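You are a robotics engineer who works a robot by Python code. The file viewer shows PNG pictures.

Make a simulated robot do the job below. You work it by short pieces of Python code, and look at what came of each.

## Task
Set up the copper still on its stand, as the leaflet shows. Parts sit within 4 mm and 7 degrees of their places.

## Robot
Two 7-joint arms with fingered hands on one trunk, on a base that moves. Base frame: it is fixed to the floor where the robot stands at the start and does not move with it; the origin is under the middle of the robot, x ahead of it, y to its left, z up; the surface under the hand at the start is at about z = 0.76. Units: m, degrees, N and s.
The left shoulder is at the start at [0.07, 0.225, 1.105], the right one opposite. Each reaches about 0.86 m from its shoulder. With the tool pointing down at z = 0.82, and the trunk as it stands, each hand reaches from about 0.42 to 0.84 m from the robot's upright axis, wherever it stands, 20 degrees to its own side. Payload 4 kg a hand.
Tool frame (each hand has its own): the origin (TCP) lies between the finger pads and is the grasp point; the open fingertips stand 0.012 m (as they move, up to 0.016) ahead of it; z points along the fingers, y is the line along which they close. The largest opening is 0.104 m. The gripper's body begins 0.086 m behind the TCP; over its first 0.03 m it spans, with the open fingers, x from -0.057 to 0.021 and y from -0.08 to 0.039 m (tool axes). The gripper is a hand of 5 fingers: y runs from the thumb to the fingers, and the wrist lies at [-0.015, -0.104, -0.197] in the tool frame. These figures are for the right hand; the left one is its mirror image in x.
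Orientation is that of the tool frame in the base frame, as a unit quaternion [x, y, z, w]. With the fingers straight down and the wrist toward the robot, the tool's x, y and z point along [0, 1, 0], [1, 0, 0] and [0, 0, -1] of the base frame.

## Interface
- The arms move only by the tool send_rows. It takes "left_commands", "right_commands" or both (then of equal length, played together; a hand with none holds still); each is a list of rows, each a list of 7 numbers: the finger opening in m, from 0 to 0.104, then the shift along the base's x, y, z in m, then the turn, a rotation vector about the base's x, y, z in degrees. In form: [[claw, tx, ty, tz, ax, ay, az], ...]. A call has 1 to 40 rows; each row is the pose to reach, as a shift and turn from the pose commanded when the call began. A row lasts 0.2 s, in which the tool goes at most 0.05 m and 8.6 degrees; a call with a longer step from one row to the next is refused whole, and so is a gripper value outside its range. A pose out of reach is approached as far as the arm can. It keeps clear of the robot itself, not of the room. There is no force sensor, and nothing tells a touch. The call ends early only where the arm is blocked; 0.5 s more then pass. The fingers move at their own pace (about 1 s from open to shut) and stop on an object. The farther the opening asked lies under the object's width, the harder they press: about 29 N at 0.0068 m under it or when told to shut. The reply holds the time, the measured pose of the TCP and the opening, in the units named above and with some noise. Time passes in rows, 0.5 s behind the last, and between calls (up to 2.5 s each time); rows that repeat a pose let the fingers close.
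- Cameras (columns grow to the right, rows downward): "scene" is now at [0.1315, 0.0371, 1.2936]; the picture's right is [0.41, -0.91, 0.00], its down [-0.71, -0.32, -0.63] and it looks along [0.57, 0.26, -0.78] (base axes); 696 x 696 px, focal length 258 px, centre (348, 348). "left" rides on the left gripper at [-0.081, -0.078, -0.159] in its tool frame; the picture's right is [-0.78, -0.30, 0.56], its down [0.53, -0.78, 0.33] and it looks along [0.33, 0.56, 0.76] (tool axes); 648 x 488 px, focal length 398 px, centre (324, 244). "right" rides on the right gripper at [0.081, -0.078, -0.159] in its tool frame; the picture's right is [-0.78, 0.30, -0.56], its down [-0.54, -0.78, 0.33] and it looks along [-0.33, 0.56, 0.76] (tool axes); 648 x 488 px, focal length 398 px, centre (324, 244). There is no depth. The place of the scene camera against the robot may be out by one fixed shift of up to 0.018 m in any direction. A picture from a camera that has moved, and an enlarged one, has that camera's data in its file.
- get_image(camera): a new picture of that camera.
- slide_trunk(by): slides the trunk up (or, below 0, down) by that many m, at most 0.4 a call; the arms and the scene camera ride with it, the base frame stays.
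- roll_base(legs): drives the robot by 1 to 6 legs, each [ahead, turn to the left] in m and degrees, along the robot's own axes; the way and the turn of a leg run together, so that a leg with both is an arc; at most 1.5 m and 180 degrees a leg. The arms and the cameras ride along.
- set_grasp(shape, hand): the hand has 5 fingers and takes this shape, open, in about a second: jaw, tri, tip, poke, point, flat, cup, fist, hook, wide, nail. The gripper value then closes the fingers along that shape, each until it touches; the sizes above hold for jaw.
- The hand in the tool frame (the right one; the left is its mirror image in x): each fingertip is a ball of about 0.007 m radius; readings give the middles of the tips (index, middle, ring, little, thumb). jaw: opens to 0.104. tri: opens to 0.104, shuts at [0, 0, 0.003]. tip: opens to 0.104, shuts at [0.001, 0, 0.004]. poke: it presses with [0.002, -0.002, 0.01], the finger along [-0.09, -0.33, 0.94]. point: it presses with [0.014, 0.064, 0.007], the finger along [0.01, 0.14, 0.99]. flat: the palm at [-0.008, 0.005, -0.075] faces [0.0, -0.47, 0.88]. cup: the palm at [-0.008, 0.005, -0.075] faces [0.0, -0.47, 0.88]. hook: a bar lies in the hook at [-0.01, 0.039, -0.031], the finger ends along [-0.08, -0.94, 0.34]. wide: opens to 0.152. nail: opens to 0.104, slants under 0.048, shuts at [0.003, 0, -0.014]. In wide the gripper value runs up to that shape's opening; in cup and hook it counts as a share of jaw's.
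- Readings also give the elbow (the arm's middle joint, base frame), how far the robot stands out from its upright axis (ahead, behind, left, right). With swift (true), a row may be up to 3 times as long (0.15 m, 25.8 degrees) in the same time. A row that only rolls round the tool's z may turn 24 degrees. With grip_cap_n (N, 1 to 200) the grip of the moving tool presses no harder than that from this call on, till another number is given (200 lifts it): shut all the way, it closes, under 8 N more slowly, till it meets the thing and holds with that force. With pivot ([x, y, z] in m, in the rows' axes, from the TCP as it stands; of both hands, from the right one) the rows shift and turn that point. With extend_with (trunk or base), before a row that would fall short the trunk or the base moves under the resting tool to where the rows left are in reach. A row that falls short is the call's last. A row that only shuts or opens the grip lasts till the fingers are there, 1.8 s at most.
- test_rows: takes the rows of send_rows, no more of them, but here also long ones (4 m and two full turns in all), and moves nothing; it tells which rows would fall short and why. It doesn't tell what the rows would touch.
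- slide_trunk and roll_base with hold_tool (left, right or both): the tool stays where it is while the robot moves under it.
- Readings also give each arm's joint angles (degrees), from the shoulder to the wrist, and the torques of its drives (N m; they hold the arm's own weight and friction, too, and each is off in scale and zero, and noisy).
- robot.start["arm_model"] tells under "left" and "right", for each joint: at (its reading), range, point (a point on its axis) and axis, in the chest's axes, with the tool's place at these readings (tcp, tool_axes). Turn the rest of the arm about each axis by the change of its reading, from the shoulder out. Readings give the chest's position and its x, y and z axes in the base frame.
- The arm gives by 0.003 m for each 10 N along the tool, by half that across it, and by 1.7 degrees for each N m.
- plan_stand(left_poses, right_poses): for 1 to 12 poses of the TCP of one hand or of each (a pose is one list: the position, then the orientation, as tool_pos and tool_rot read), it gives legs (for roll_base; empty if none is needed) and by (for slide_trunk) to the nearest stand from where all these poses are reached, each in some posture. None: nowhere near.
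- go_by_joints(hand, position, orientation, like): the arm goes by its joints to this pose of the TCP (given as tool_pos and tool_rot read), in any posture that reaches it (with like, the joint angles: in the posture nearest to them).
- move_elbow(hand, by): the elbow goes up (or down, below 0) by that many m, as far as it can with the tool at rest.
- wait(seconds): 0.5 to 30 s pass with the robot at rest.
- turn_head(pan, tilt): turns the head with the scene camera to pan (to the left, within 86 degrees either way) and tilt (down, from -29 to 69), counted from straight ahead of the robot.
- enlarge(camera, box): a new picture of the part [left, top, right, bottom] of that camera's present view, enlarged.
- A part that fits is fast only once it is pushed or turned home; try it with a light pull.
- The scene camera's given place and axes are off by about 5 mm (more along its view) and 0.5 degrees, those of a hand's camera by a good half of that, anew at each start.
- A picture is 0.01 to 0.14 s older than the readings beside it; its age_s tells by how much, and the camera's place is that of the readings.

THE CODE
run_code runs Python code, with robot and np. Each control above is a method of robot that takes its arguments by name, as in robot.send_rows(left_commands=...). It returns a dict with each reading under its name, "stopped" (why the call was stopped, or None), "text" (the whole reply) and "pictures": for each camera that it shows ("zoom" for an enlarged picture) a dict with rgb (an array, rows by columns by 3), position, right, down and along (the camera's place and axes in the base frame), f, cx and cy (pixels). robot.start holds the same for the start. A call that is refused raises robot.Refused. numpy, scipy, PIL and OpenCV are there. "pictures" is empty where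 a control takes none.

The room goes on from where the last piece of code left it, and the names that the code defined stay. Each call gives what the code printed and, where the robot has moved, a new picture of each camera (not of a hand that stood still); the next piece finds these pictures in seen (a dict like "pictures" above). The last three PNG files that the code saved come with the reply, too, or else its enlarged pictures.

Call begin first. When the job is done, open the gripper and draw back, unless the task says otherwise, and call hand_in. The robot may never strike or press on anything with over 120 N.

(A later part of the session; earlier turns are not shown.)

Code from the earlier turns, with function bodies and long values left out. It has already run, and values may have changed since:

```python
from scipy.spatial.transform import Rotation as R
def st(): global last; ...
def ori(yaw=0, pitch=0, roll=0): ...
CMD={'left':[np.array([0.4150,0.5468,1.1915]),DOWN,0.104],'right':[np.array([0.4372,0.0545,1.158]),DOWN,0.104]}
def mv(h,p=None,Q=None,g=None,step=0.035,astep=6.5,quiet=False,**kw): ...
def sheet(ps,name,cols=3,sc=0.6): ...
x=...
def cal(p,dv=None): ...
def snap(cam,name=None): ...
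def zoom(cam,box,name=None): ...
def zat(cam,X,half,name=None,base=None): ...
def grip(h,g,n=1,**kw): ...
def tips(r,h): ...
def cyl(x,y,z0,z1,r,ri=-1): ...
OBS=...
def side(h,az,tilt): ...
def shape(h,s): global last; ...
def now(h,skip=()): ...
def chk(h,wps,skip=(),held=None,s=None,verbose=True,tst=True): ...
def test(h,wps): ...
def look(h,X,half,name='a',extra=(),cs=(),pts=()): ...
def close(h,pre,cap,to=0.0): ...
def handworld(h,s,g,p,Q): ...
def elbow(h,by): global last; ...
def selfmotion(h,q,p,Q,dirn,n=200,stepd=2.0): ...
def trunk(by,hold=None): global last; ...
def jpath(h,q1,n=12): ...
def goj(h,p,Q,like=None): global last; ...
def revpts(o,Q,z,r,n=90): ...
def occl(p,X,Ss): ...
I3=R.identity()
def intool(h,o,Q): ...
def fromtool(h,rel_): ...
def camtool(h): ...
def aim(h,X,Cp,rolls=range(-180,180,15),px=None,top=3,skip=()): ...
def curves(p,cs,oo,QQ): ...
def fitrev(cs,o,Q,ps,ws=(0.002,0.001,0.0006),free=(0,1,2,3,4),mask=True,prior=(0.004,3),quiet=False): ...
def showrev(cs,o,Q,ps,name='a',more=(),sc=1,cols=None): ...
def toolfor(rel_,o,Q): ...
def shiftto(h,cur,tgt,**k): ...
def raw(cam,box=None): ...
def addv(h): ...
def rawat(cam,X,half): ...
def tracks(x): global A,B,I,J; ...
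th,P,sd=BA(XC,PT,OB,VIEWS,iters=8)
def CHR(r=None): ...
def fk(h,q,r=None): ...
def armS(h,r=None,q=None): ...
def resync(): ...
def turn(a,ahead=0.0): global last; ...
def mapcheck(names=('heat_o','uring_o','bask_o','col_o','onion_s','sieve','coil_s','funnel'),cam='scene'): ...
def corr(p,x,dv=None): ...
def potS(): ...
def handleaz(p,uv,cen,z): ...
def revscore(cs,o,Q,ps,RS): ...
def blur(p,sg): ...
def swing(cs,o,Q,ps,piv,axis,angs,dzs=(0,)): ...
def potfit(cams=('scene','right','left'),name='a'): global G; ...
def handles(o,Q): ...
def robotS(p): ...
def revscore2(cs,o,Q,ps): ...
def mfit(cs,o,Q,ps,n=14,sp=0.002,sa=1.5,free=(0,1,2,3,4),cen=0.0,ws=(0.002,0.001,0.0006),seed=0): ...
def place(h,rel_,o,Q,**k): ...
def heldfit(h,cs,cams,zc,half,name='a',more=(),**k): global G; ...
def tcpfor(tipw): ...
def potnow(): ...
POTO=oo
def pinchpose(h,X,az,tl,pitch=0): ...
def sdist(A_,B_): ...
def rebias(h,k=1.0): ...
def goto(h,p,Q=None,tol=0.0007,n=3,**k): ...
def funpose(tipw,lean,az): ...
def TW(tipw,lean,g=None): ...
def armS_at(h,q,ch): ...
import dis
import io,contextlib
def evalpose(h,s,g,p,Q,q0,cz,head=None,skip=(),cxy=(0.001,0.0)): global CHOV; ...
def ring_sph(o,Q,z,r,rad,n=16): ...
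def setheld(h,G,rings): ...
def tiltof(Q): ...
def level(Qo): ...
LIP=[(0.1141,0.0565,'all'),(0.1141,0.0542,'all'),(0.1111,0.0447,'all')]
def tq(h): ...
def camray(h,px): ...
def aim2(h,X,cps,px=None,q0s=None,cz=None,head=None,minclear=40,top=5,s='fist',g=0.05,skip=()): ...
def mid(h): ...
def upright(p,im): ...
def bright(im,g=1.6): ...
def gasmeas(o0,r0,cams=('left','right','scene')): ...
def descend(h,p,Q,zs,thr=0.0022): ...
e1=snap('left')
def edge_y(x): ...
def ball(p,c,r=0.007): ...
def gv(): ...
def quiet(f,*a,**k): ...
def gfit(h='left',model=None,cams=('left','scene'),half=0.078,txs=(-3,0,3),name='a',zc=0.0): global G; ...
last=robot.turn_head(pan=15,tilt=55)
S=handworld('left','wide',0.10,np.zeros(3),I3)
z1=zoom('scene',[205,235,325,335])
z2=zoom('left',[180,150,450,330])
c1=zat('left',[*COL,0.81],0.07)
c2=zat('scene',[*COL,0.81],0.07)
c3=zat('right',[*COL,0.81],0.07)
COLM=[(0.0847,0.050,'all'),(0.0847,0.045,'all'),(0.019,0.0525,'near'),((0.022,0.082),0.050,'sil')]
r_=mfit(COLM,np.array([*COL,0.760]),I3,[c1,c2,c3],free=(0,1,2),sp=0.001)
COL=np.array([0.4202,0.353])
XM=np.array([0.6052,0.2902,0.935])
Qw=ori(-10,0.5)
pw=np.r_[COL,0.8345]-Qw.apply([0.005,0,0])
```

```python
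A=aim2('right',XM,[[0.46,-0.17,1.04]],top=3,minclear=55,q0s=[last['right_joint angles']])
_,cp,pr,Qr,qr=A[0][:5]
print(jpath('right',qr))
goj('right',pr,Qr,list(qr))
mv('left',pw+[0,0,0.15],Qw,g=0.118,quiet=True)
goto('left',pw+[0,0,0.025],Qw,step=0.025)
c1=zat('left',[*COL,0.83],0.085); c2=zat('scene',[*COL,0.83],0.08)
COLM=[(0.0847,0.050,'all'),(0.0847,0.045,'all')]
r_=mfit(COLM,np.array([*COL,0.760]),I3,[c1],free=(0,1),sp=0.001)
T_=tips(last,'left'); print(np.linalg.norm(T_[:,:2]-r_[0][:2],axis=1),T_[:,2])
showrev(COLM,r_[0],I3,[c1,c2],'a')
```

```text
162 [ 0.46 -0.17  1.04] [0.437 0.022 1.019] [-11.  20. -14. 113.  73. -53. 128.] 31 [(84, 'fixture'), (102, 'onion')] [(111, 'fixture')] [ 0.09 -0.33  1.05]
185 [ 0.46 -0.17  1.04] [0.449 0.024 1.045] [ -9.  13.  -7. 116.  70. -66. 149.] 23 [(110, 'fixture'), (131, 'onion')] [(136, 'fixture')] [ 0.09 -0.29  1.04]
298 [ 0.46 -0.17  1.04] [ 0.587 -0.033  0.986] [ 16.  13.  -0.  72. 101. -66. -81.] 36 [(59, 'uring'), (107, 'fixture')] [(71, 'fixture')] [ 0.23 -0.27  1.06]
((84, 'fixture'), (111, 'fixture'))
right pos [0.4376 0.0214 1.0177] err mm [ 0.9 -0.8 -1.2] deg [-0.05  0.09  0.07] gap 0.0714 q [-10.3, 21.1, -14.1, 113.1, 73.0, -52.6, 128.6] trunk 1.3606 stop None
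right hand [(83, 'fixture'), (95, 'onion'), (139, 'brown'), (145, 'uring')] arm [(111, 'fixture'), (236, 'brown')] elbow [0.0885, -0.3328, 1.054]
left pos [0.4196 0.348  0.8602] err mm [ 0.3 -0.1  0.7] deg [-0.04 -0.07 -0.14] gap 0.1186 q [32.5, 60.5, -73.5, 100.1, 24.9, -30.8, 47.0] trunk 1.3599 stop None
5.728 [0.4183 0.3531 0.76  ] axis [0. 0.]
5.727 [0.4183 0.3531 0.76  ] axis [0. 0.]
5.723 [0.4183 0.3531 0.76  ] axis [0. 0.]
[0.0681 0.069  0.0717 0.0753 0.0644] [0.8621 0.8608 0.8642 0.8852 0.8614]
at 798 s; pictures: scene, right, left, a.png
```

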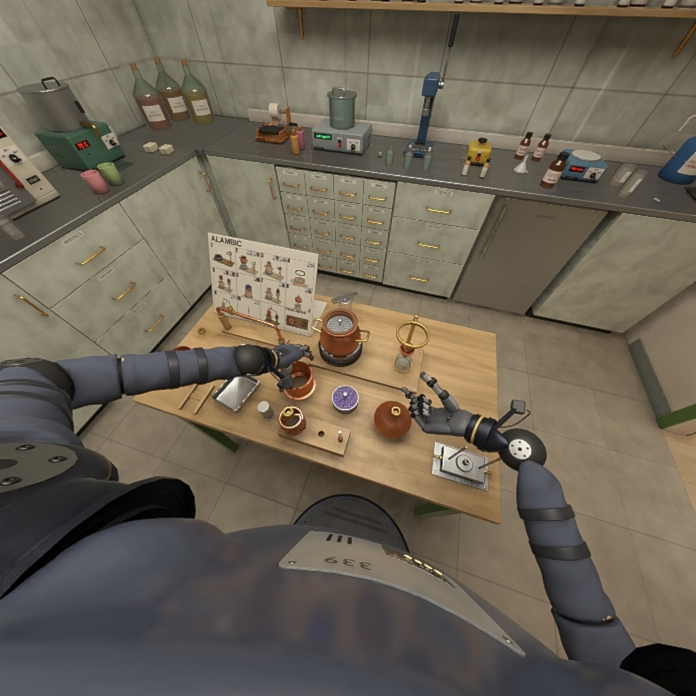

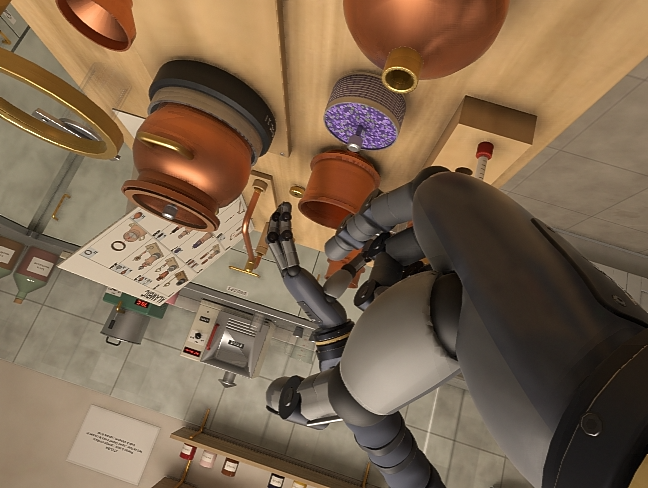

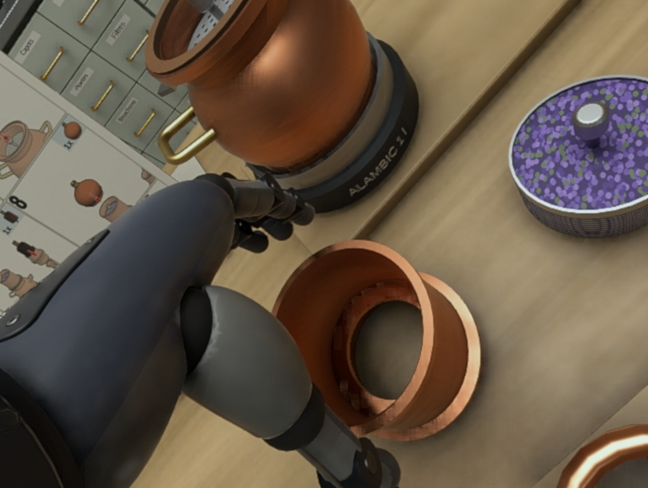

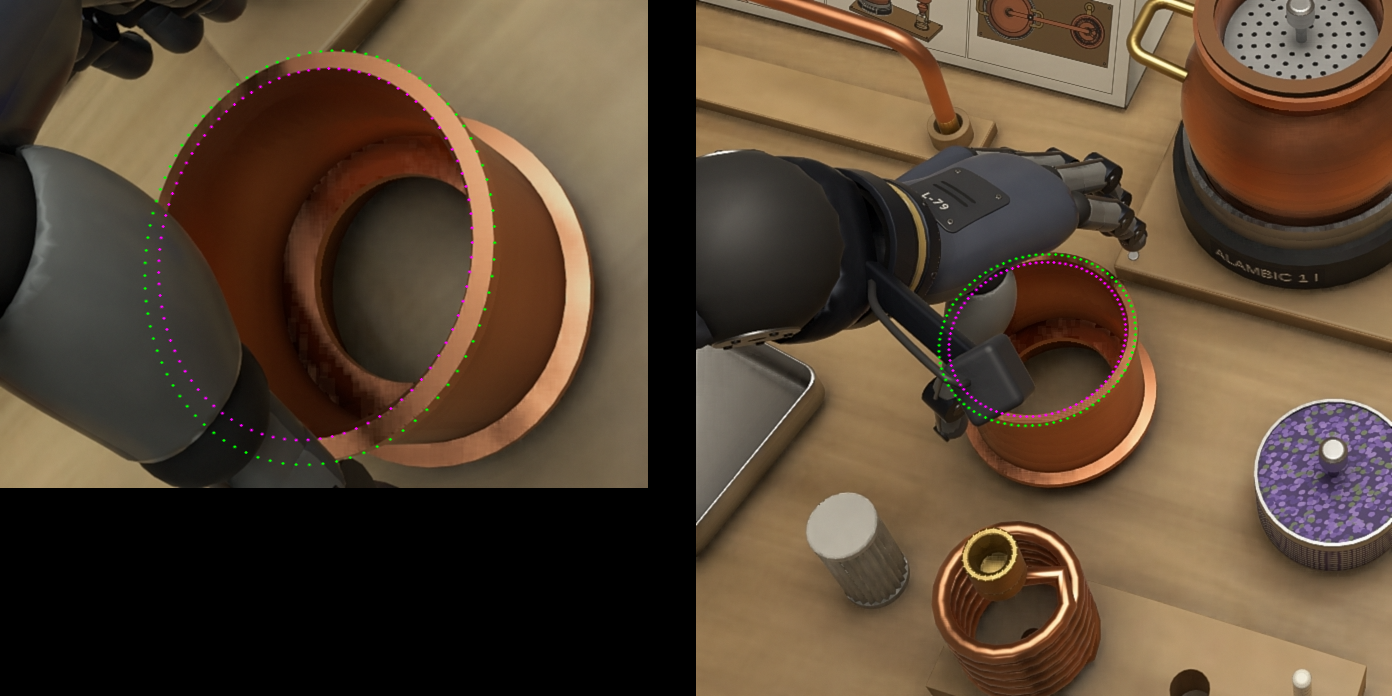

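```python
pw2=pw+[-0.0015,0,0]
goto('left',pw2,Qw,step=0.012,n=2)
grip('left',0.106,n=1,grip_cap_n=18)
grip('left',0.082,n=3,grip_cap_n=18)
print(last['left_finger_gap'],last['left_fingertips'],np.round(tq('left'),1))
c0=zat('right',[*COL,0.81],0.075)
mv('left',CMD['left'][0]+[0,0,0.012],step=0.004)
print(last['left_finger_gap'],last['left_fingertips'],np.round(tq('left'),1))
c1=zat('right',[*COL,0.81],0.075)
last=robot.wait(seconds=3)
c2=zat('right',[*COL,0.81],0.075); c3=snap('left')
print(last['left_finger_gap'],last['left_fingertips'])
sheet([bright(upright(c,c['rgb']),1.3) for c in (c0,c1,c2)],'a',3,0.8)
```

```text
left pos [0.4175 0.3483 0.8344] err mm [-0.3  0.2 -0.1] deg [-0.04 -0.07 -0.14] gap 0.1186 q [30.2, 58.1, -73.1, 95.9, 22.4, -28.2, 47.6] trunk 1.3599 stop None
0.0979 [[-0.0055, 0.0561, 0.0029], [0.0109, 0.0539, 0.0045], [0.0266, 0.0513, 0.0004], [0.0423, 0.0484, -0.0147], [-0.0004, -0.0591, 0.002]] [ 6.9 11.3  5.   2.4 -0.1  0.2 -0. ]
left pos [0.4181 0.3492 0.8471] err mm [0.3 1.1 0.6] deg [-0.01  0.26 -0.14] gap 0.0974 q [30.9, 59.2, -72.9, 98.1, 23.4, -29.6, 47.4] trunk 1.3599 stop None
0.0974 [[-0.0062, 0.054, 0.0048], [0.0109, 0.0539, 0.0045], [0.0274, 0.0506, 0.0011], [0.0416, 0.0485, -0.0152], [-0.0009, -0.0543, 0.0029]] [10.3 10.7  8.   3.2 -0.4  0.9  0. ]
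0.0958 [[-0.0062, 0.0533, 0.0052], [0.0109, 0.0539, 0.0045], [0.0274, 0.0506, 0.0011], [0.0416, 0.0485, -0.0152], [-0.0003, -0.0536, 0.0025]]
at 808 s; pictures: scene, left, a.png
```

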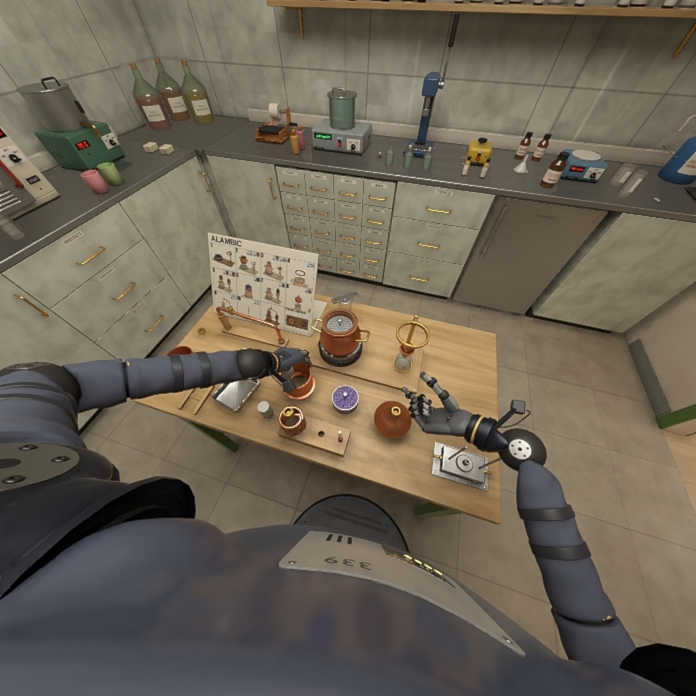

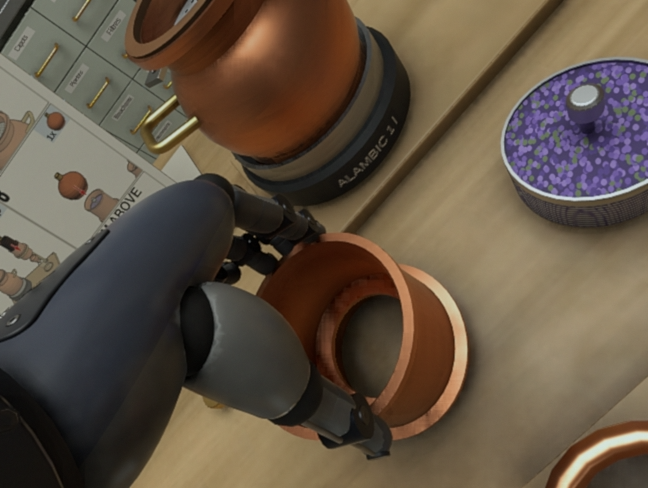

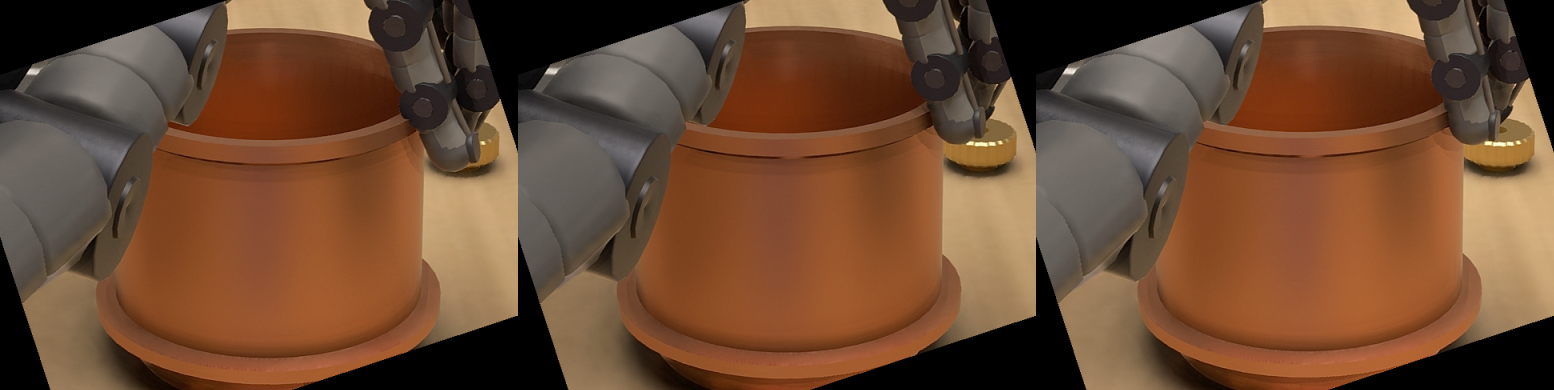

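```python
grip('left',0.118,n=2)
mv('left',CMD['left'][0]+[0,0,0.05],step=0.015)
c1=zat('left',[*COL,0.83],0.085); c2=zat('scene',[*COL,0.83],0.08)
for c in (c1,c2): print(quiet(mfit,COLM,np.array([*COL,0.760]),I3,[c],free=(0,1),sp=0.002)[0])
shape('left','tri'); grip('left',0.025); print(last['left_fingertips'])
for yaw in [-60,-40,-20,0,20,40]:
    uu=np.array([np.cos(np.radians(yaw)),np.sin(np.radians(yaw))])
    Q=ori(yaw,15)
    q,err,mg,chd,ca,el=evalpose('left','tri',0.025,[*(COL-0.0465*uu),0.831],Q,last['left_joint angles'],1.36,skip=['col'])
    q2,err2,mg2,chd2,ca2,el2=evalpose('left','tri',0.025,[*(XM[:2]-0.0465*uu),0.99],Q,q,1.36,skip=['col'])
    print(yaw,round(err,4),np.round(q),round(mg),chd[:2],ca[:1],'|',round(err2,4),np.round(q2),round(mg2))
```

```text
left pos [0.4167 0.3479 0.8961] err mm [-1.1 -0.2 -0.4] deg [-0.03  0.1  -0.14] gap 0.1194 q [35.5, 64.2, -73.7, 106.3, 28.2, -34.3, 46.5] trunk 1.3618 stop None
[0.4194 0.3548 0.76  ]
[0.4193 0.3547 0.76  ]
[[-0.009, 0.019, 0.0048], [0.0089, 0.0188, 0.0022], [0.0252, -0.0079, -0.0562], [0.0361, -0.0098, -0.0617], [-0.0001, -0.0193, 0.0028]]
-60 0.0 [ 45.  58. -93.  66. -16.  43.  58.] 54 [(55, 'table'), (62, 'white')] [(158, 'white')] | 0.0 [ 66.  44. -85.  59. -43.  50.  96.] 57
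-40 0.0 [ 38.  65. -91.  82.   7.  20.  47.] 56 [(35, 'white'), (55, 'table')] [(134, 'white')] | 0.0001 [  80.   51. -113.   80.  -31.   16.  109.] 34
-20 0.0 [  3.  61. -49.  94.  -7.  -3.  58.] 50 [(20, 'white'), (52, 'coil')] [(122, 'coil')] | 0.0 [ 57.  55. -82.  95.  44. -24.  31.] 49
0 0.0 [ -3.  56. -47. 102. -27. -28.  84.] 42 [(20, 'coil'), (29, 'white')] [(83, 'coil')] | 0.0 [ 38.  46. -58. 103.  16. -50.  53.] 41
20 0.0 [ -1.  48. -49. 106. -28. -52.  90.] 38 [(-1, 'coil'), (38, 'holder')] [(58, 'coil')] | 0.0 [ 30.  32. -47. 103.  -2. -72.  62.] 41
40 0.0 [ -2.  34. -44. 103. -31. -71.  91.] 41 [(5, 'coil'), (44, 'holder')] [(58, 'coil')] | 0.0 [ 25.  11. -35.  95. -24. -85.  62.] 30
at 814 s; pictures: scene, left, 1477_zoom.png, 1479_zoom.png
```

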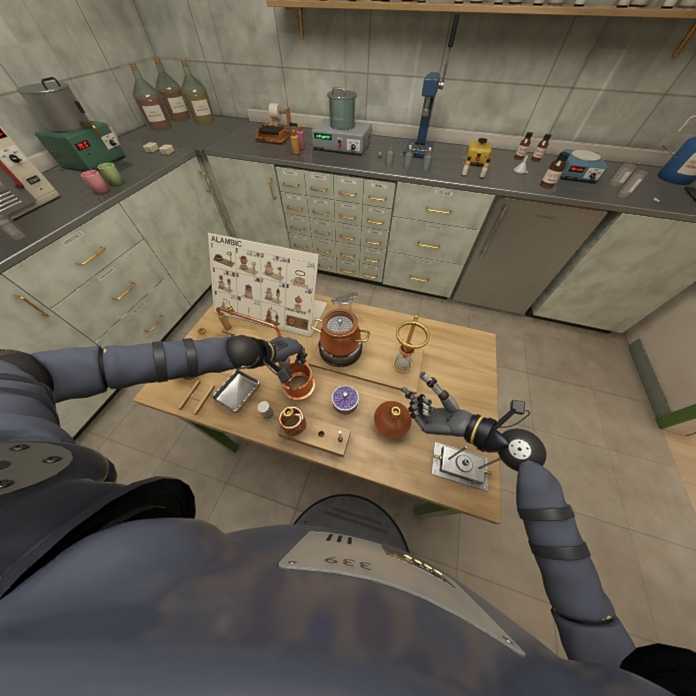

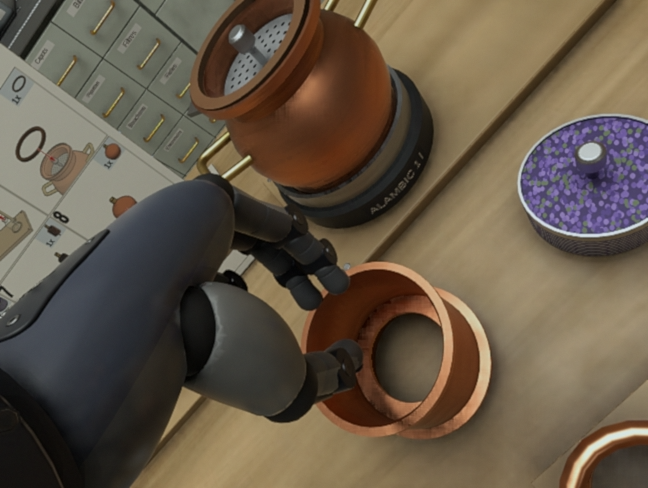

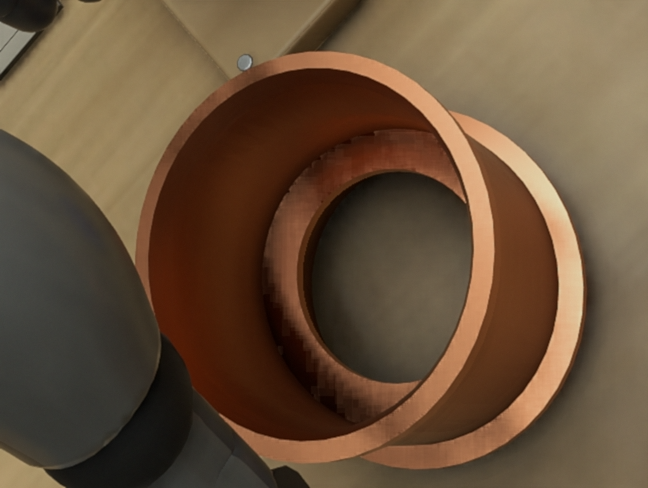

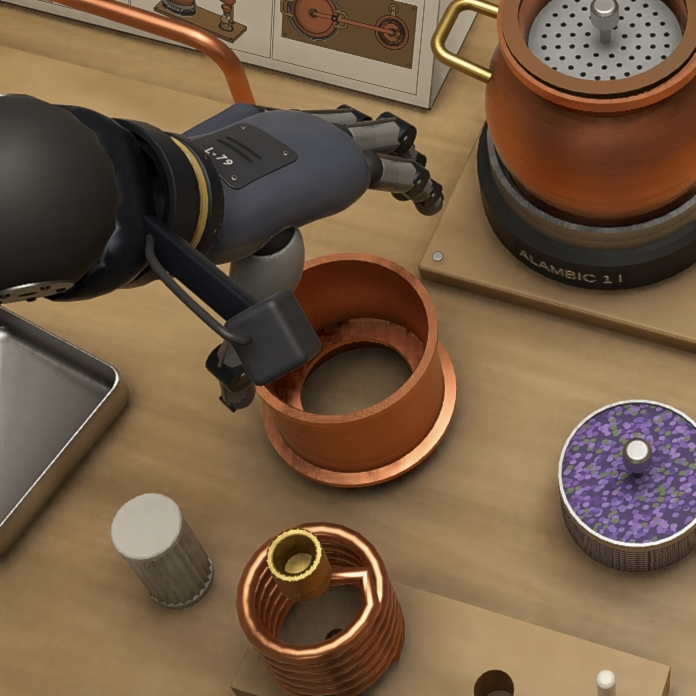

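```python
COL=np.array([0.4194,0.3547])
OBS['col']=[cyl(*COL,0.761,0.845,0.05,0.045),cyl(*COL,0.761,0.781,0.053)]
for yaw in [-10,5,20]:
    uu=np.array([np.cos(np.radians(yaw)),np.sin(np.radians(yaw))])
    for pit in [-8,-15]:
        Q=ori(yaw,pit)
        P=np.r_[COL+0.0465*uu,0.829]-Q.apply([0,0,0.003])
        q,err,mg,chd,ca,el=evalpose('left','tri',0.022,P,Q,last['left_joint angles'],1.36)
        q2,err2,mg2,chd2,ca2,el2=evalpose('left','tri',0.022,[*(XM[:2]+0.0465*uu),0.99],Q,q,1.36,skip=['col'])
        print(yaw,pit,round(err,4),np.round(q),round(mg),chd[:3],ca[:1],'|',round(err2,4),np.round(q2),round(mg2),chd2[:2])
S=handworld('left','tri',0.004,np.zeros(3),I3)
for s in S:
    if s[2]>-0.045 and s[0]<0.015: print(np.round(s*1000),end=' ')
```

```text
-10 -8 0.0 [ 37.  49. -71.  85.  44. -38.  27.] 59 [(8, 'col'), (24, 'pot'), (36, 'heater')] [(135, 'coil')] | 0.0 [ 62.  26. -66.  61.  57. -58.  13.] 49 [(47, 'gasket'), (49, 'sieve')]
-10 -15 0.0 [ 41.  46. -72.  81.  51. -46.  21.] 63 [(8, 'col'), (22, 'pot'), (30, 'heater')] [(144, 'gasket')] | 0.0 [ 66.  21. -67.  51.  61. -64.   8.] 44 [(45, 'gasket'), (50, 'pot')]
5 -8 0.0 [ 34.  48. -67.  86.  33. -45.  46.] 58 [(8, 'col'), (37, 'pot'), (45, 'heater')] [(130, 'coil')] | 0.0 [ 61.  26. -65.  63.  48. -62.  31.] 49 [(47, 'gasket'), (49, 'sieve')]
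5 -15 0.0 [ 39.  46. -69.  82.  43. -50.  39.] 62 [(8, 'col'), (30, 'pot'), (41, 'heater')] [(147, 'gasket')] | 0.0 [ 65.  22. -67.  53.  55. -66.  25.] 45 [(45, 'gasket'), (50, 'pot')]
20 -8 0.0 [ 31.  47. -63.  87.  26. -52.  62.] 57 [(8, 'col'), (49, 'board'), (52, 'pot')] [(126, 'coil')] | 0.0 [ 61.  26. -64.  64.  40. -68.  48.] 47 [(47, 'gasket'), (49, 'sieve')]
20 -15 0.0 [ 37.  46. -66.  83.  37. -55.  55.] 60 [(8, 'col'), (47, 'board'), (48, 'pot')] [(147, 'coil')] | 0.0 [ 65.  23. -67.  55.  49. -70.  42.] 45 [(45, 'gasket'), (50, 'pot')]
[-10.  29. -41.  10.] [-10.  29. -34.  10.] [ -9.  29. -27.  10.] [ -9.  29. -27.   9.] [ -9.  26. -21.   9.] [ -9.  24. -16.   8.] [ -9.  22. -11.   8.] [-9. 20. -6.  8.] [-9. 20. -6.  8.] [-9. 14. -1.  8.] [-9.  9.  4.  7.] [ 10.  30. -43.  10.] [ 10.  30. -35.  10.] [  9.  30. -28.  10.] [  9.  30. -28.   9.] [  9.  27. -22.   9.] [  9.  25. -17.   8.] [  9.  22. -11.   8.] [ 9. 20. -6.  8.] [ 9. 20. -6.  8.] [ 9. 15. -1.  8.] [9. 9. 4. 7.] [ -1. -33. -45.  14.] [ -1. -33. -45.  11.] [ -1. -31. -38.  11.] [ -1. -29. -32.  10.] [ -1. -27. -26.  10.] [ -1. -25. -20.   9.] [ -0. -23. -13.   9.] [ -0. -23. -13.   9.] [ -0. -19.  -8.   8.] [ -0. -15.  -3.   8.] [  0. -10.   2.   8.] [ 11.  46. -33.  10.]
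at 814 s; pictures: none, as the robot has not moved
```

```python
yaw=12; uu=np.array([np.cos(np.radians(yaw)),np.sin(np.radians(yaw))])
Qc=ori(yaw,-15)
pc=np.r_[COL+0.0465*uu,0.8275]-Qc.apply([0,0,0.003])
chk('left',[(pc+[0,0,0.06],Qc,0.022),(pc,Qc,0.022)])
mv('left',pc+[0,0,0.06],Qc,g=0.022,quiet=True)
goto('left',pc+[0,0,0.03],Qc,step=0.015)
c1=zat('left',[*COL,0.83],0.085)
r_=quiet(mfit,COLM,np.array([*COL,0.760]),I3,[c1],free=(0,1),sp=0.001); print(r_[0])
T_=tips(last,'left')[[0,1,4]]; print(np.linalg.norm(T_[:,:2]-r_[0][:2],axis=1),T_[:,2])
goto('left',pc,Qc,step=0.01,n=2)
T_=tips(last,'left')[[0,1,4]]; print(np.linalg.norm(T_[:,:2]-r_[0][:2],axis=1),T_[:,2])
c1=zat('left',[*COL,0.83],0.085); c2=zat('right',[COL[0]+0.02,COL[1],0.82],0.075)
sheet([bright(c1['rgb'],1.3),bright(upright(c2,c2['rgb']),1.3)],'a',2,1)
```

```text
[0.466 0.365 0.89 ] hand [(33, 'col'), (45, 'pot'), (56, 'gasket')] arm [(163, 'coil')] held [] ik 0.0 [ 45  52 -72  91  45 -57  50]
[0.466 0.365 0.83 ] hand [(8, 'col'), (37, 'pot'), (45, 'board')] arm [(147, 'gasket')] held [] ik 0.0 [ 42  47 -74  81  42 -50  49]
every row is in reach
left pos [0.4656 0.3655 0.8609] err mm [-0.   1.   0.5] deg [ 0.02 -0.04 -0.04] gap 0.0234 q [43.7, 49.7, -73.8, 87.2, 43.0, -53.4, 50.3] trunk 1.3592 stop None
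[0.419  0.3554 0.76  ]
[0.0654 0.0654 0.0283] [0.8514 0.852  0.8632]
left pos [0.4669 0.3653 0.8291] err mm [ 1.3  0.8 -1.3] deg [ 0.02 -0.04 -0.04] gap 0.0234 q [41.8, 46.7, -74.2, 81.5, 41.7, -49.8, 49.4] trunk 1.3592 stop None
[0.0667 0.0666 0.0295] [0.8196 0.8202 0.8314]
at 821 s; pictures: scene, left, a.png
```

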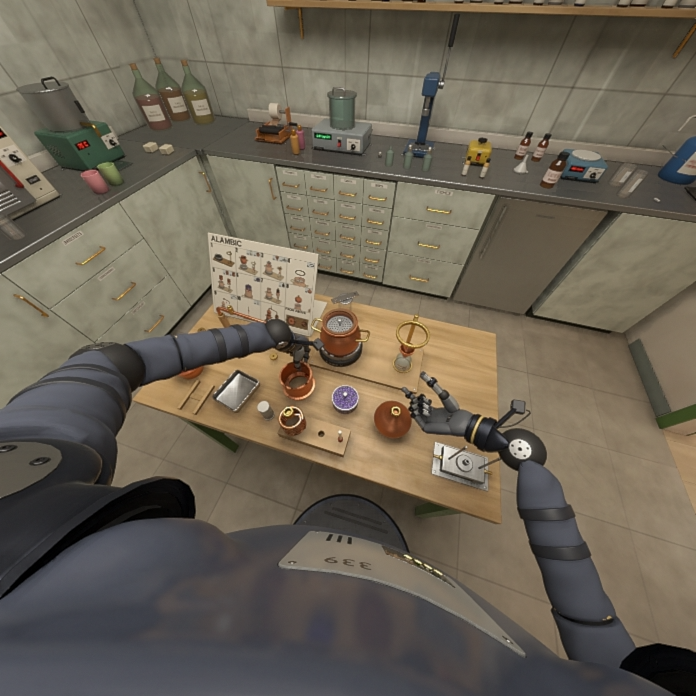

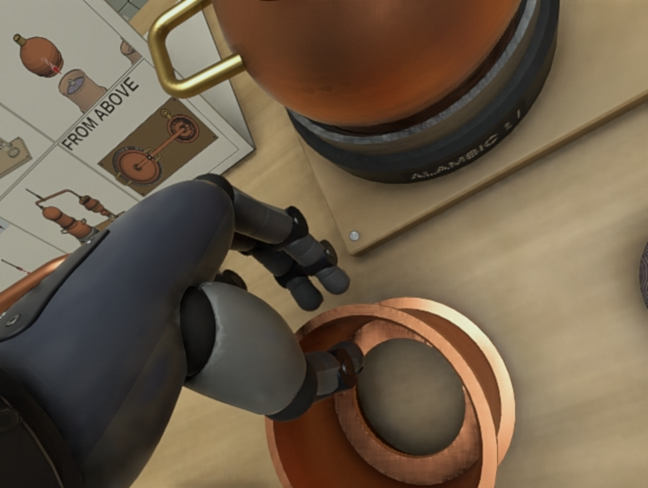

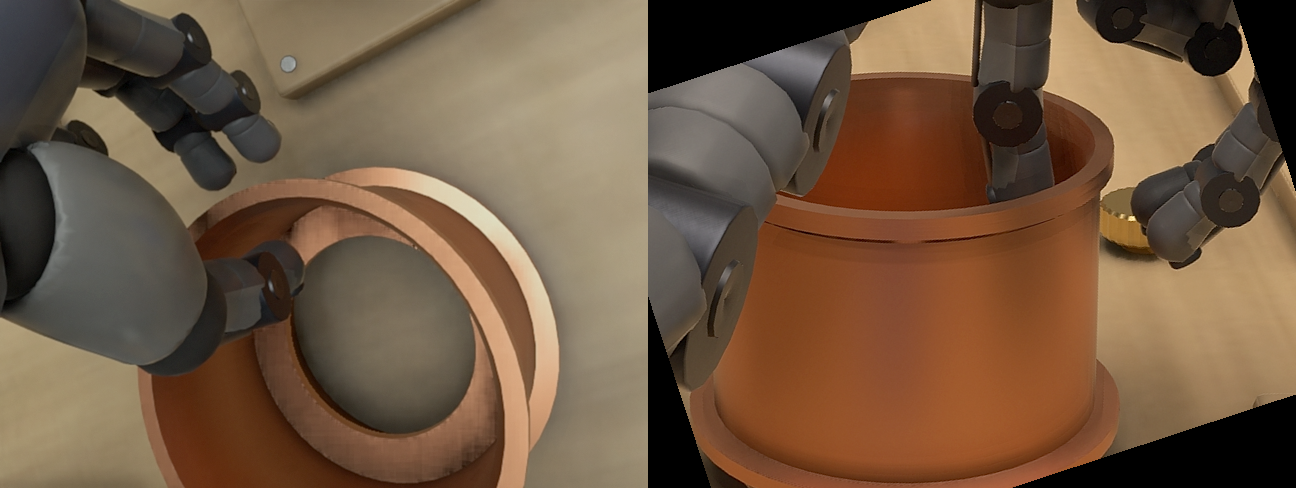

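```python
mv('left',pc-np.r_[0.001*uu,0],Qc,quiet=True)
grip('left',0.010,n=2,grip_cap_n=10)
grip('left',0.0,n=3,grip_cap_n=40)
print(last['left_finger_gap'],last['left_fingertips'],np.round(tq('left'),1))
XC=[COL[0]+0.02,COL[1],0.82]
c0=zat('right',XC,0.085)
mv('left',CMD['left'][0]+[0,0,0.016],step=0.004)
print(last['left_finger_gap'],last['left_fingertips'],np.round(tq('left'),1))
c1=zat('right',XC,0.085)
last=robot.wait(seconds=4)
c2=zat('right',XC,0.085)
print(last['left_finger_gap'],last['left_fingertips'])
sheet([bright(upright(c,c['rgb']),1.3) for c in (c0,c1,c2)],'a',3,0.8)
```

```text
0.0011 [[-0.0089, 0.0057, 0.004], [0.0083, 0.0056, 0.0029], [0.0255, -0.0078, -0.0631], [0.0362, -0.0069, -0.0685], [0.0002, -0.007, 0.0017]] [13.   8.   7.5  2.5 -0.3  0.4  0. ]
Traceback (most recent call last):
  File "code13", line 29, in zat
    b=base or snap(cam); u,v=proj(b,X); d=(np.array(X)-b['position'])@b['along']; H,W=b['rgb'].shape[:2]
              ~~~~^^^^^
  File "code13", line 19, in snap
    p['rd']={k:v for k,v in last.items() if k not in('pictures','text')}; p=cal(p)
                                                                            ~~~^^^
  File "code13", line 4, in cal
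    o,M=corr(p,XC,dv); q=dict(p); q.update(position=o,right=M[:,0],down=M[:,1],along=M[:,2],cal=True); return q
        ~~~~^^^^^^^^^
  File "code51", line 3, in corr
    o=np.array(p['position'])+M@x[6*k+3:6*k+6]
                              ~^~~~~~~~~~~~~~~
ValueError: matmul: Input operand 1 has a mismatch in its core dimension 0, with gufunc signature (n?,k),(k,m?)->(n?,m?) (size 0 is different from 3)
at 824 s; pictures: scene, left
```

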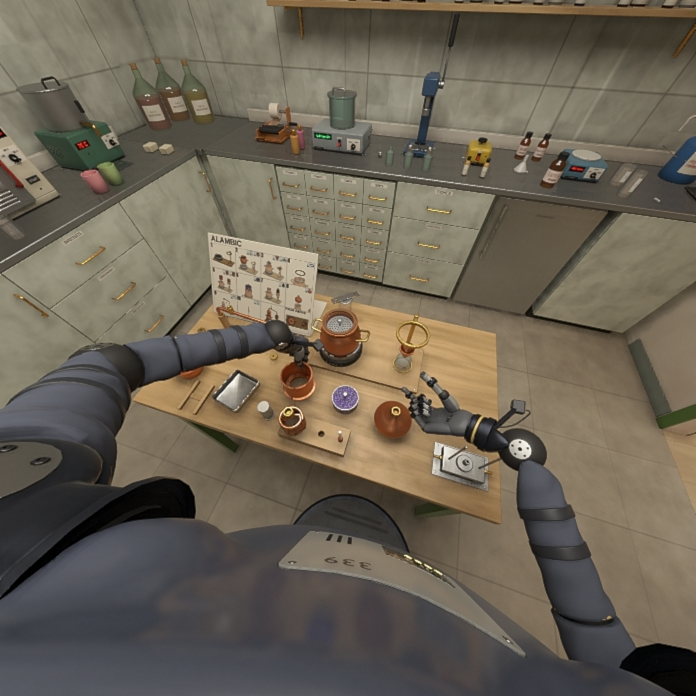

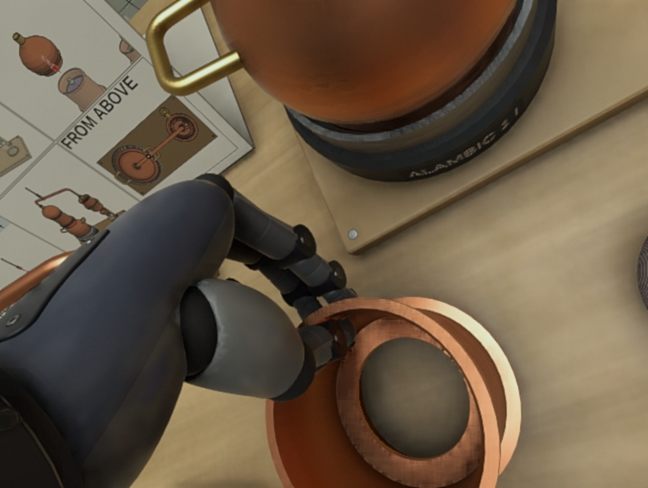

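```python
b=io.StringIO()
with contextlib.redirect_stdout(b): dis.dis(corr); dis.dis(cal)
print(' '.join(l.split(None,1)[-1].strip() if l.strip() else '|' for l in b.getvalue().splitlines()).replace('      ',' ')[:5000])
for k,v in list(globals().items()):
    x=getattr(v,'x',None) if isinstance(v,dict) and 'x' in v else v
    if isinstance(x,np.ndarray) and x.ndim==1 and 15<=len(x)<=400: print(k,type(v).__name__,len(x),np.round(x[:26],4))
```

```text
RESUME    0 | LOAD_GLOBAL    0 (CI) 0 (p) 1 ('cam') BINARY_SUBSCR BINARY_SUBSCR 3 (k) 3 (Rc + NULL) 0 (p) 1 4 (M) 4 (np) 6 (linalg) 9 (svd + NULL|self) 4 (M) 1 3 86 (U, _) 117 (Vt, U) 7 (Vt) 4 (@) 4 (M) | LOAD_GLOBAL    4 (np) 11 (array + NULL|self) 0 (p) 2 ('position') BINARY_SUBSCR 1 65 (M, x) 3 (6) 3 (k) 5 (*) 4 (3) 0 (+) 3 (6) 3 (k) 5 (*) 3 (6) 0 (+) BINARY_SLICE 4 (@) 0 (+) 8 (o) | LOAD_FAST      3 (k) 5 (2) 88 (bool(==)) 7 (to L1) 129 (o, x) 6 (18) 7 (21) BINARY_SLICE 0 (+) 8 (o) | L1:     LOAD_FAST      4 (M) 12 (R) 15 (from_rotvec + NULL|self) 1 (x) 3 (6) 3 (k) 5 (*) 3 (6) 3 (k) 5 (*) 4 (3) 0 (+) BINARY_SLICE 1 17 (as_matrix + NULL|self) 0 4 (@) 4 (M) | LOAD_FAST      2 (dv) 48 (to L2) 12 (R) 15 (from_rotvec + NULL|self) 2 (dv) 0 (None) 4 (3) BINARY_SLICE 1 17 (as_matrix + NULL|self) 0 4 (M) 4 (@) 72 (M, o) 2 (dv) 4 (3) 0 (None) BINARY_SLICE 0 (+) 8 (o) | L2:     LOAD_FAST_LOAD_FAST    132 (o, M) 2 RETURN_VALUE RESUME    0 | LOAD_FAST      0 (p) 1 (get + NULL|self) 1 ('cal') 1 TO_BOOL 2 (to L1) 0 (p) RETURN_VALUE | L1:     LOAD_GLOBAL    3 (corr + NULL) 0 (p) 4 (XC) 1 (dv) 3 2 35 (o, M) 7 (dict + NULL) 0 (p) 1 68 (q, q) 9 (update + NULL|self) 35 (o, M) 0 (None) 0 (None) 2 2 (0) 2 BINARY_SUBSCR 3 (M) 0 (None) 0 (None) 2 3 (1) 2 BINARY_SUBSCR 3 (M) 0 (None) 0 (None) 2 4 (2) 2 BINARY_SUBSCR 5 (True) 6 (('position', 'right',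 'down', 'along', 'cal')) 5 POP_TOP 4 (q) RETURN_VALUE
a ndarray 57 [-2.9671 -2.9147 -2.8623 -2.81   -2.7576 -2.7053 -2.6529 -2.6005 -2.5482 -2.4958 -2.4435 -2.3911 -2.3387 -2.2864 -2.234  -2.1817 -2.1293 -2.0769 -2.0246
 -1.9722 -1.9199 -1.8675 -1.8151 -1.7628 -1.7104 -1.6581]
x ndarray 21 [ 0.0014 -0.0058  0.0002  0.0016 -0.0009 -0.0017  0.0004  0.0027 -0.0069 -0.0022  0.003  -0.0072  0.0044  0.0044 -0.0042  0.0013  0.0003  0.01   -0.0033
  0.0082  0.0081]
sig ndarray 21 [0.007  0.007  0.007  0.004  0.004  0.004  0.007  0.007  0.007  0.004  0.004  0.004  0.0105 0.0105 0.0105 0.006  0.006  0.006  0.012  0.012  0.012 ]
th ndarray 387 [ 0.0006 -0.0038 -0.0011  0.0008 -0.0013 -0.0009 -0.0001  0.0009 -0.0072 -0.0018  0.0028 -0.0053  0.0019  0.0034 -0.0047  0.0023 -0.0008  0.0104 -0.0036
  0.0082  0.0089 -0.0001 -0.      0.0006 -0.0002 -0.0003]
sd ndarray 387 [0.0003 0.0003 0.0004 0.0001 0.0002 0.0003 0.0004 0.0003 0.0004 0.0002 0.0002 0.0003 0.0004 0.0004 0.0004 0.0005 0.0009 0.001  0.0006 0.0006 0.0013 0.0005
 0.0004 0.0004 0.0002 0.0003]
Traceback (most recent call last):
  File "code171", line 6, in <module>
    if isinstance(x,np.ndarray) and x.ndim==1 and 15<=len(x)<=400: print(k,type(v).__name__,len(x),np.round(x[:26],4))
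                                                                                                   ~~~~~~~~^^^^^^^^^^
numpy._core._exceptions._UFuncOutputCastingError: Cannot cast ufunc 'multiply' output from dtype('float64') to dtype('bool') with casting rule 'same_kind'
at 824 s; pictures: none, as the robot has not moved
```

```python
cands={'th':th[:21].copy(),'x':x.copy()}
def relcam(p):
    h=p['cam']; rd=p['rd']; Q=R.from_quat(rd[h+'_tool_rot']); P=np.array(rd[h+'_tool_pos'])
    return Q.inv().apply(np.array(p['position'])-P), Q.inv().apply(p['along']), Q.inv().apply(p['right'])
print(list(c2.keys()))
print('old right zoom',c2['position'],c2['along'],c2['right'])
print('old left full',relcam(e1))
for k,v in cands.items():
    XC=v
    n2=zat('right',[COL[0]+0.02,COL[1],0.82],0.075); print(k,'right',n2['position'],n2['along'],n2['right'])
    print(k,'left',relcam(snap('left')))
```

```text
['position', 'right', 'down', 'along', 'f', 'cx', 'cy', 'age_s', 'rgb', 'cam', 'rd', 'cal']
old right zoom [ 0.4629 -0.1755  1.0445] [-0.0757  0.9561 -0.2832] [-0.9401 -0.1631 -0.2992]
old left full (array([-0.0839, -0.079 , -0.1581]), array([0.3398, 0.5583, 0.7569]), array([-0.7732, -0.2923,  0.5627]))
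th right [ 0.4631 -0.1754  1.0444] [-0.0758  0.956  -0.2834] [-0.9402 -0.1632 -0.299 ]
th left (array([-0.0813, -0.0789, -0.1599]), array([0.3396, 0.5575, 0.7576]), array([-0.7752, -0.2903,  0.5611]))
x right [-0.8061 -0.0868  1.6604] [-0.8592  0.018  -0.5113] [-0.5108  0.0231  0.8594]
x left (array([ 0.0148, -0.5943,  1.4917]), array([-0.7636, -0.0124,  0.6455]), array([ 0.273 , -0.9122,  0.3054]))
at 824 s; pictures: 1505_zoom.png, 1508_zoom.png
```

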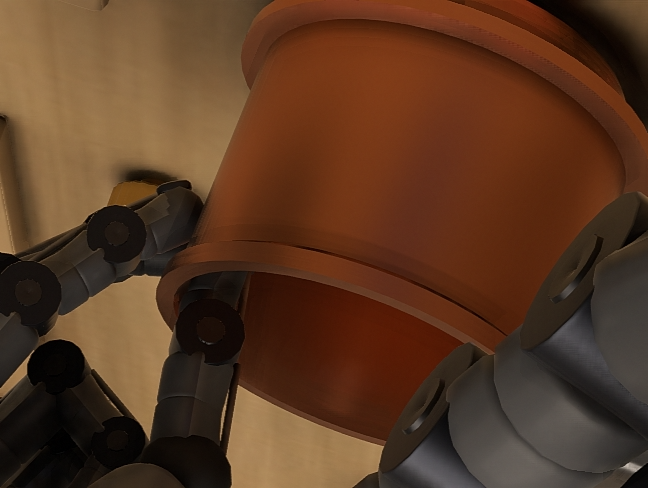

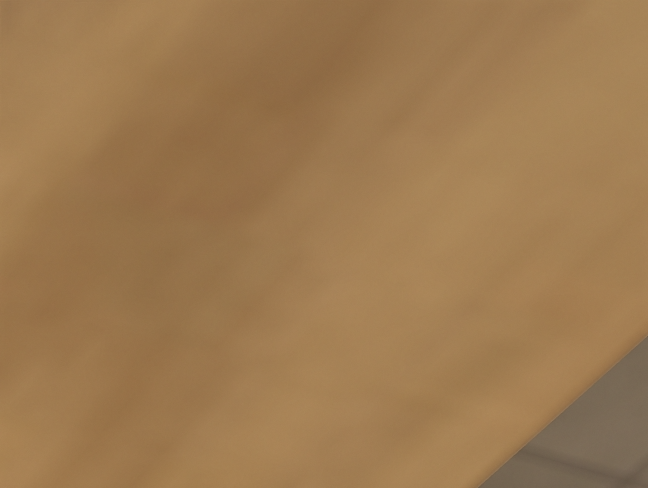

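```python
XC=th[:21].copy(); XC_SAFE=XC.copy(); np.save('xc.npy',XC)
print('old c1',relcam(c1)); n1=zat('left',[*COL,0.83],0.085); print('new   ',relcam(n1))
print('old c3',relcam(c3)); print('new   ',relcam(snap('left')))
s1=zat('scene',[0.6055,0.2903,0.93],0.065)
print(quiet(mfit,LIP[:1],np.array(POTO),I3,[s1],free=(0,1),sp=0.001)[0])
s2=zat('scene',[*COL,0.83],0.08)
for c in (n1,s2): print(quiet(mfit,COLM,np.array([*COL,0.760]),I3,[c],free=(0,1),sp=0.002)[0])
showrev(COLM,np.array([*COL,0.760]),I3,[n1,s2],'a')
```

```text
old c1 (array([-0.0825, -0.0799, -0.1597]), array([0.3346, 0.5595, 0.7583]), array([-0.7756, -0.2934,  0.5588]))
new    (array([-0.0813, -0.0789, -0.1599]), array([0.3396, 0.5575, 0.7576]), array([-0.7752, -0.2903,  0.5611]))
old c3 (array([-0.0837, -0.0796, -0.1602]), array([0.3354, 0.5596, 0.7579]), array([-0.776 , -0.2921,  0.559 ]))
new    (array([-0.0813, -0.0789, -0.1599]), array([0.3396, 0.5575, 0.7576]), array([-0.7752, -0.2903,  0.5611]))
[0.6054 0.2901 0.8139]
[0.4196 0.3537 0.76  ]
[0.4208 0.3531 0.76  ]
at 824 s; pictures: a.png
```

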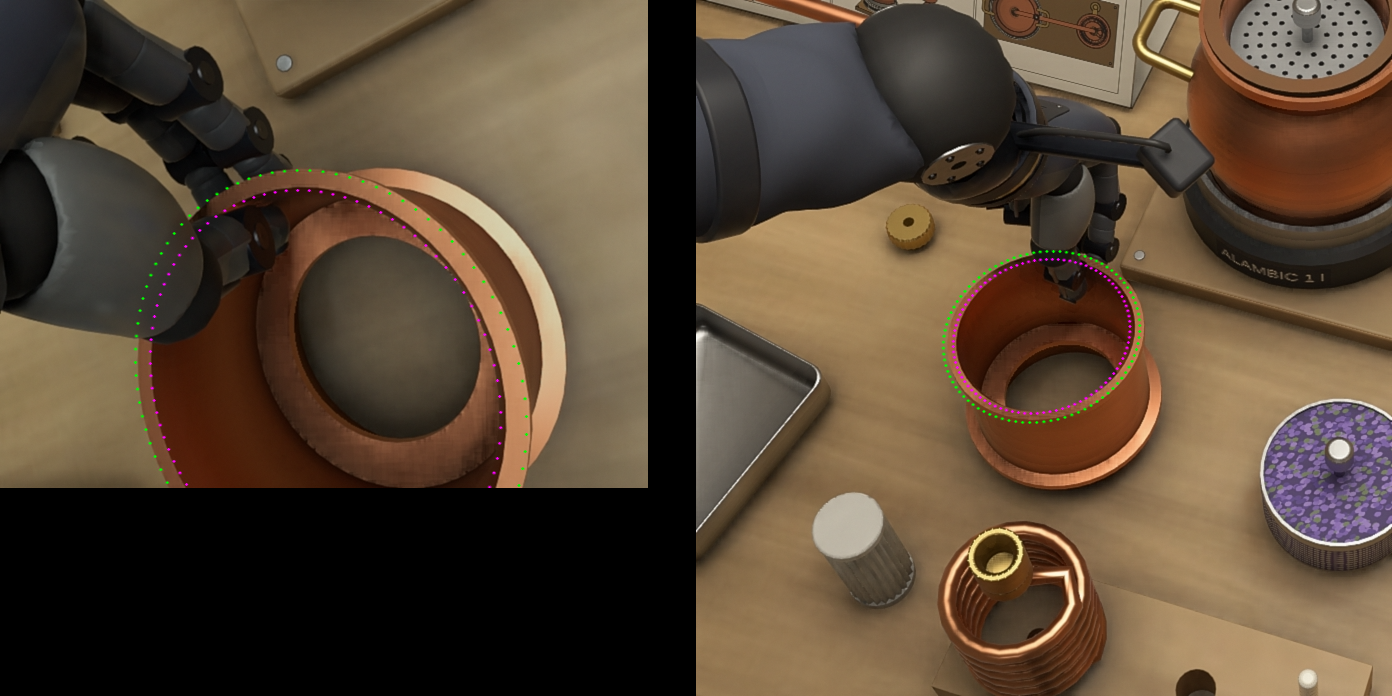

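```python
XV=[COL[0]+0.02,COL[1],0.82]
c0=zat('right',XV,0.085)
mv('left',CMD['left'][0]+[0,0,0.018],step=0.004)
print(last['left_finger_gap'],last['left_fingertips'],np.round(tq('left'),1))
c1=zat('right',XV,0.085)
last=robot.wait(seconds=4)
c2=zat('right',XV,0.085)
print(last['left_finger_gap'],last['left_fingertips'])
sheet([bright(upright(c,c['rgb']),1.3) for c in (c0,c1,c2)],'a',3,0.8)
```

```text
left pos [0.4668 0.3648 0.8471] err mm [ 2.1  0.5 -1.3] deg [ 0.03 -0.21 -0.13] gap 0.0003 q [42.5, 48.4, -73.4, 84.9, 42.1, -52.0, 49.8] trunk 1.3592 stop None
0.0003 [[-0.009, 0.0052, 0.0027], [0.0097, 0.0046, 0.0032], [0.0245, -0.0049, -0.0659], [0.0367, -0.0057, -0.0714], [0.0002, -0.007, 0.0017]] [13.5  8.8  8.2  2.7 -0.2  0.4 -0. ]
0.0005 [[-0.009, 0.0052, 0.0027], [0.0097, 0.0046, 0.0032], [0.0245, -0.0049, -0.0659], [0.0367, -0.0057, -0.0714], [0.0002, -0.007, 0.0017]]
at 830 s; pictures: scene, left, a.png
```

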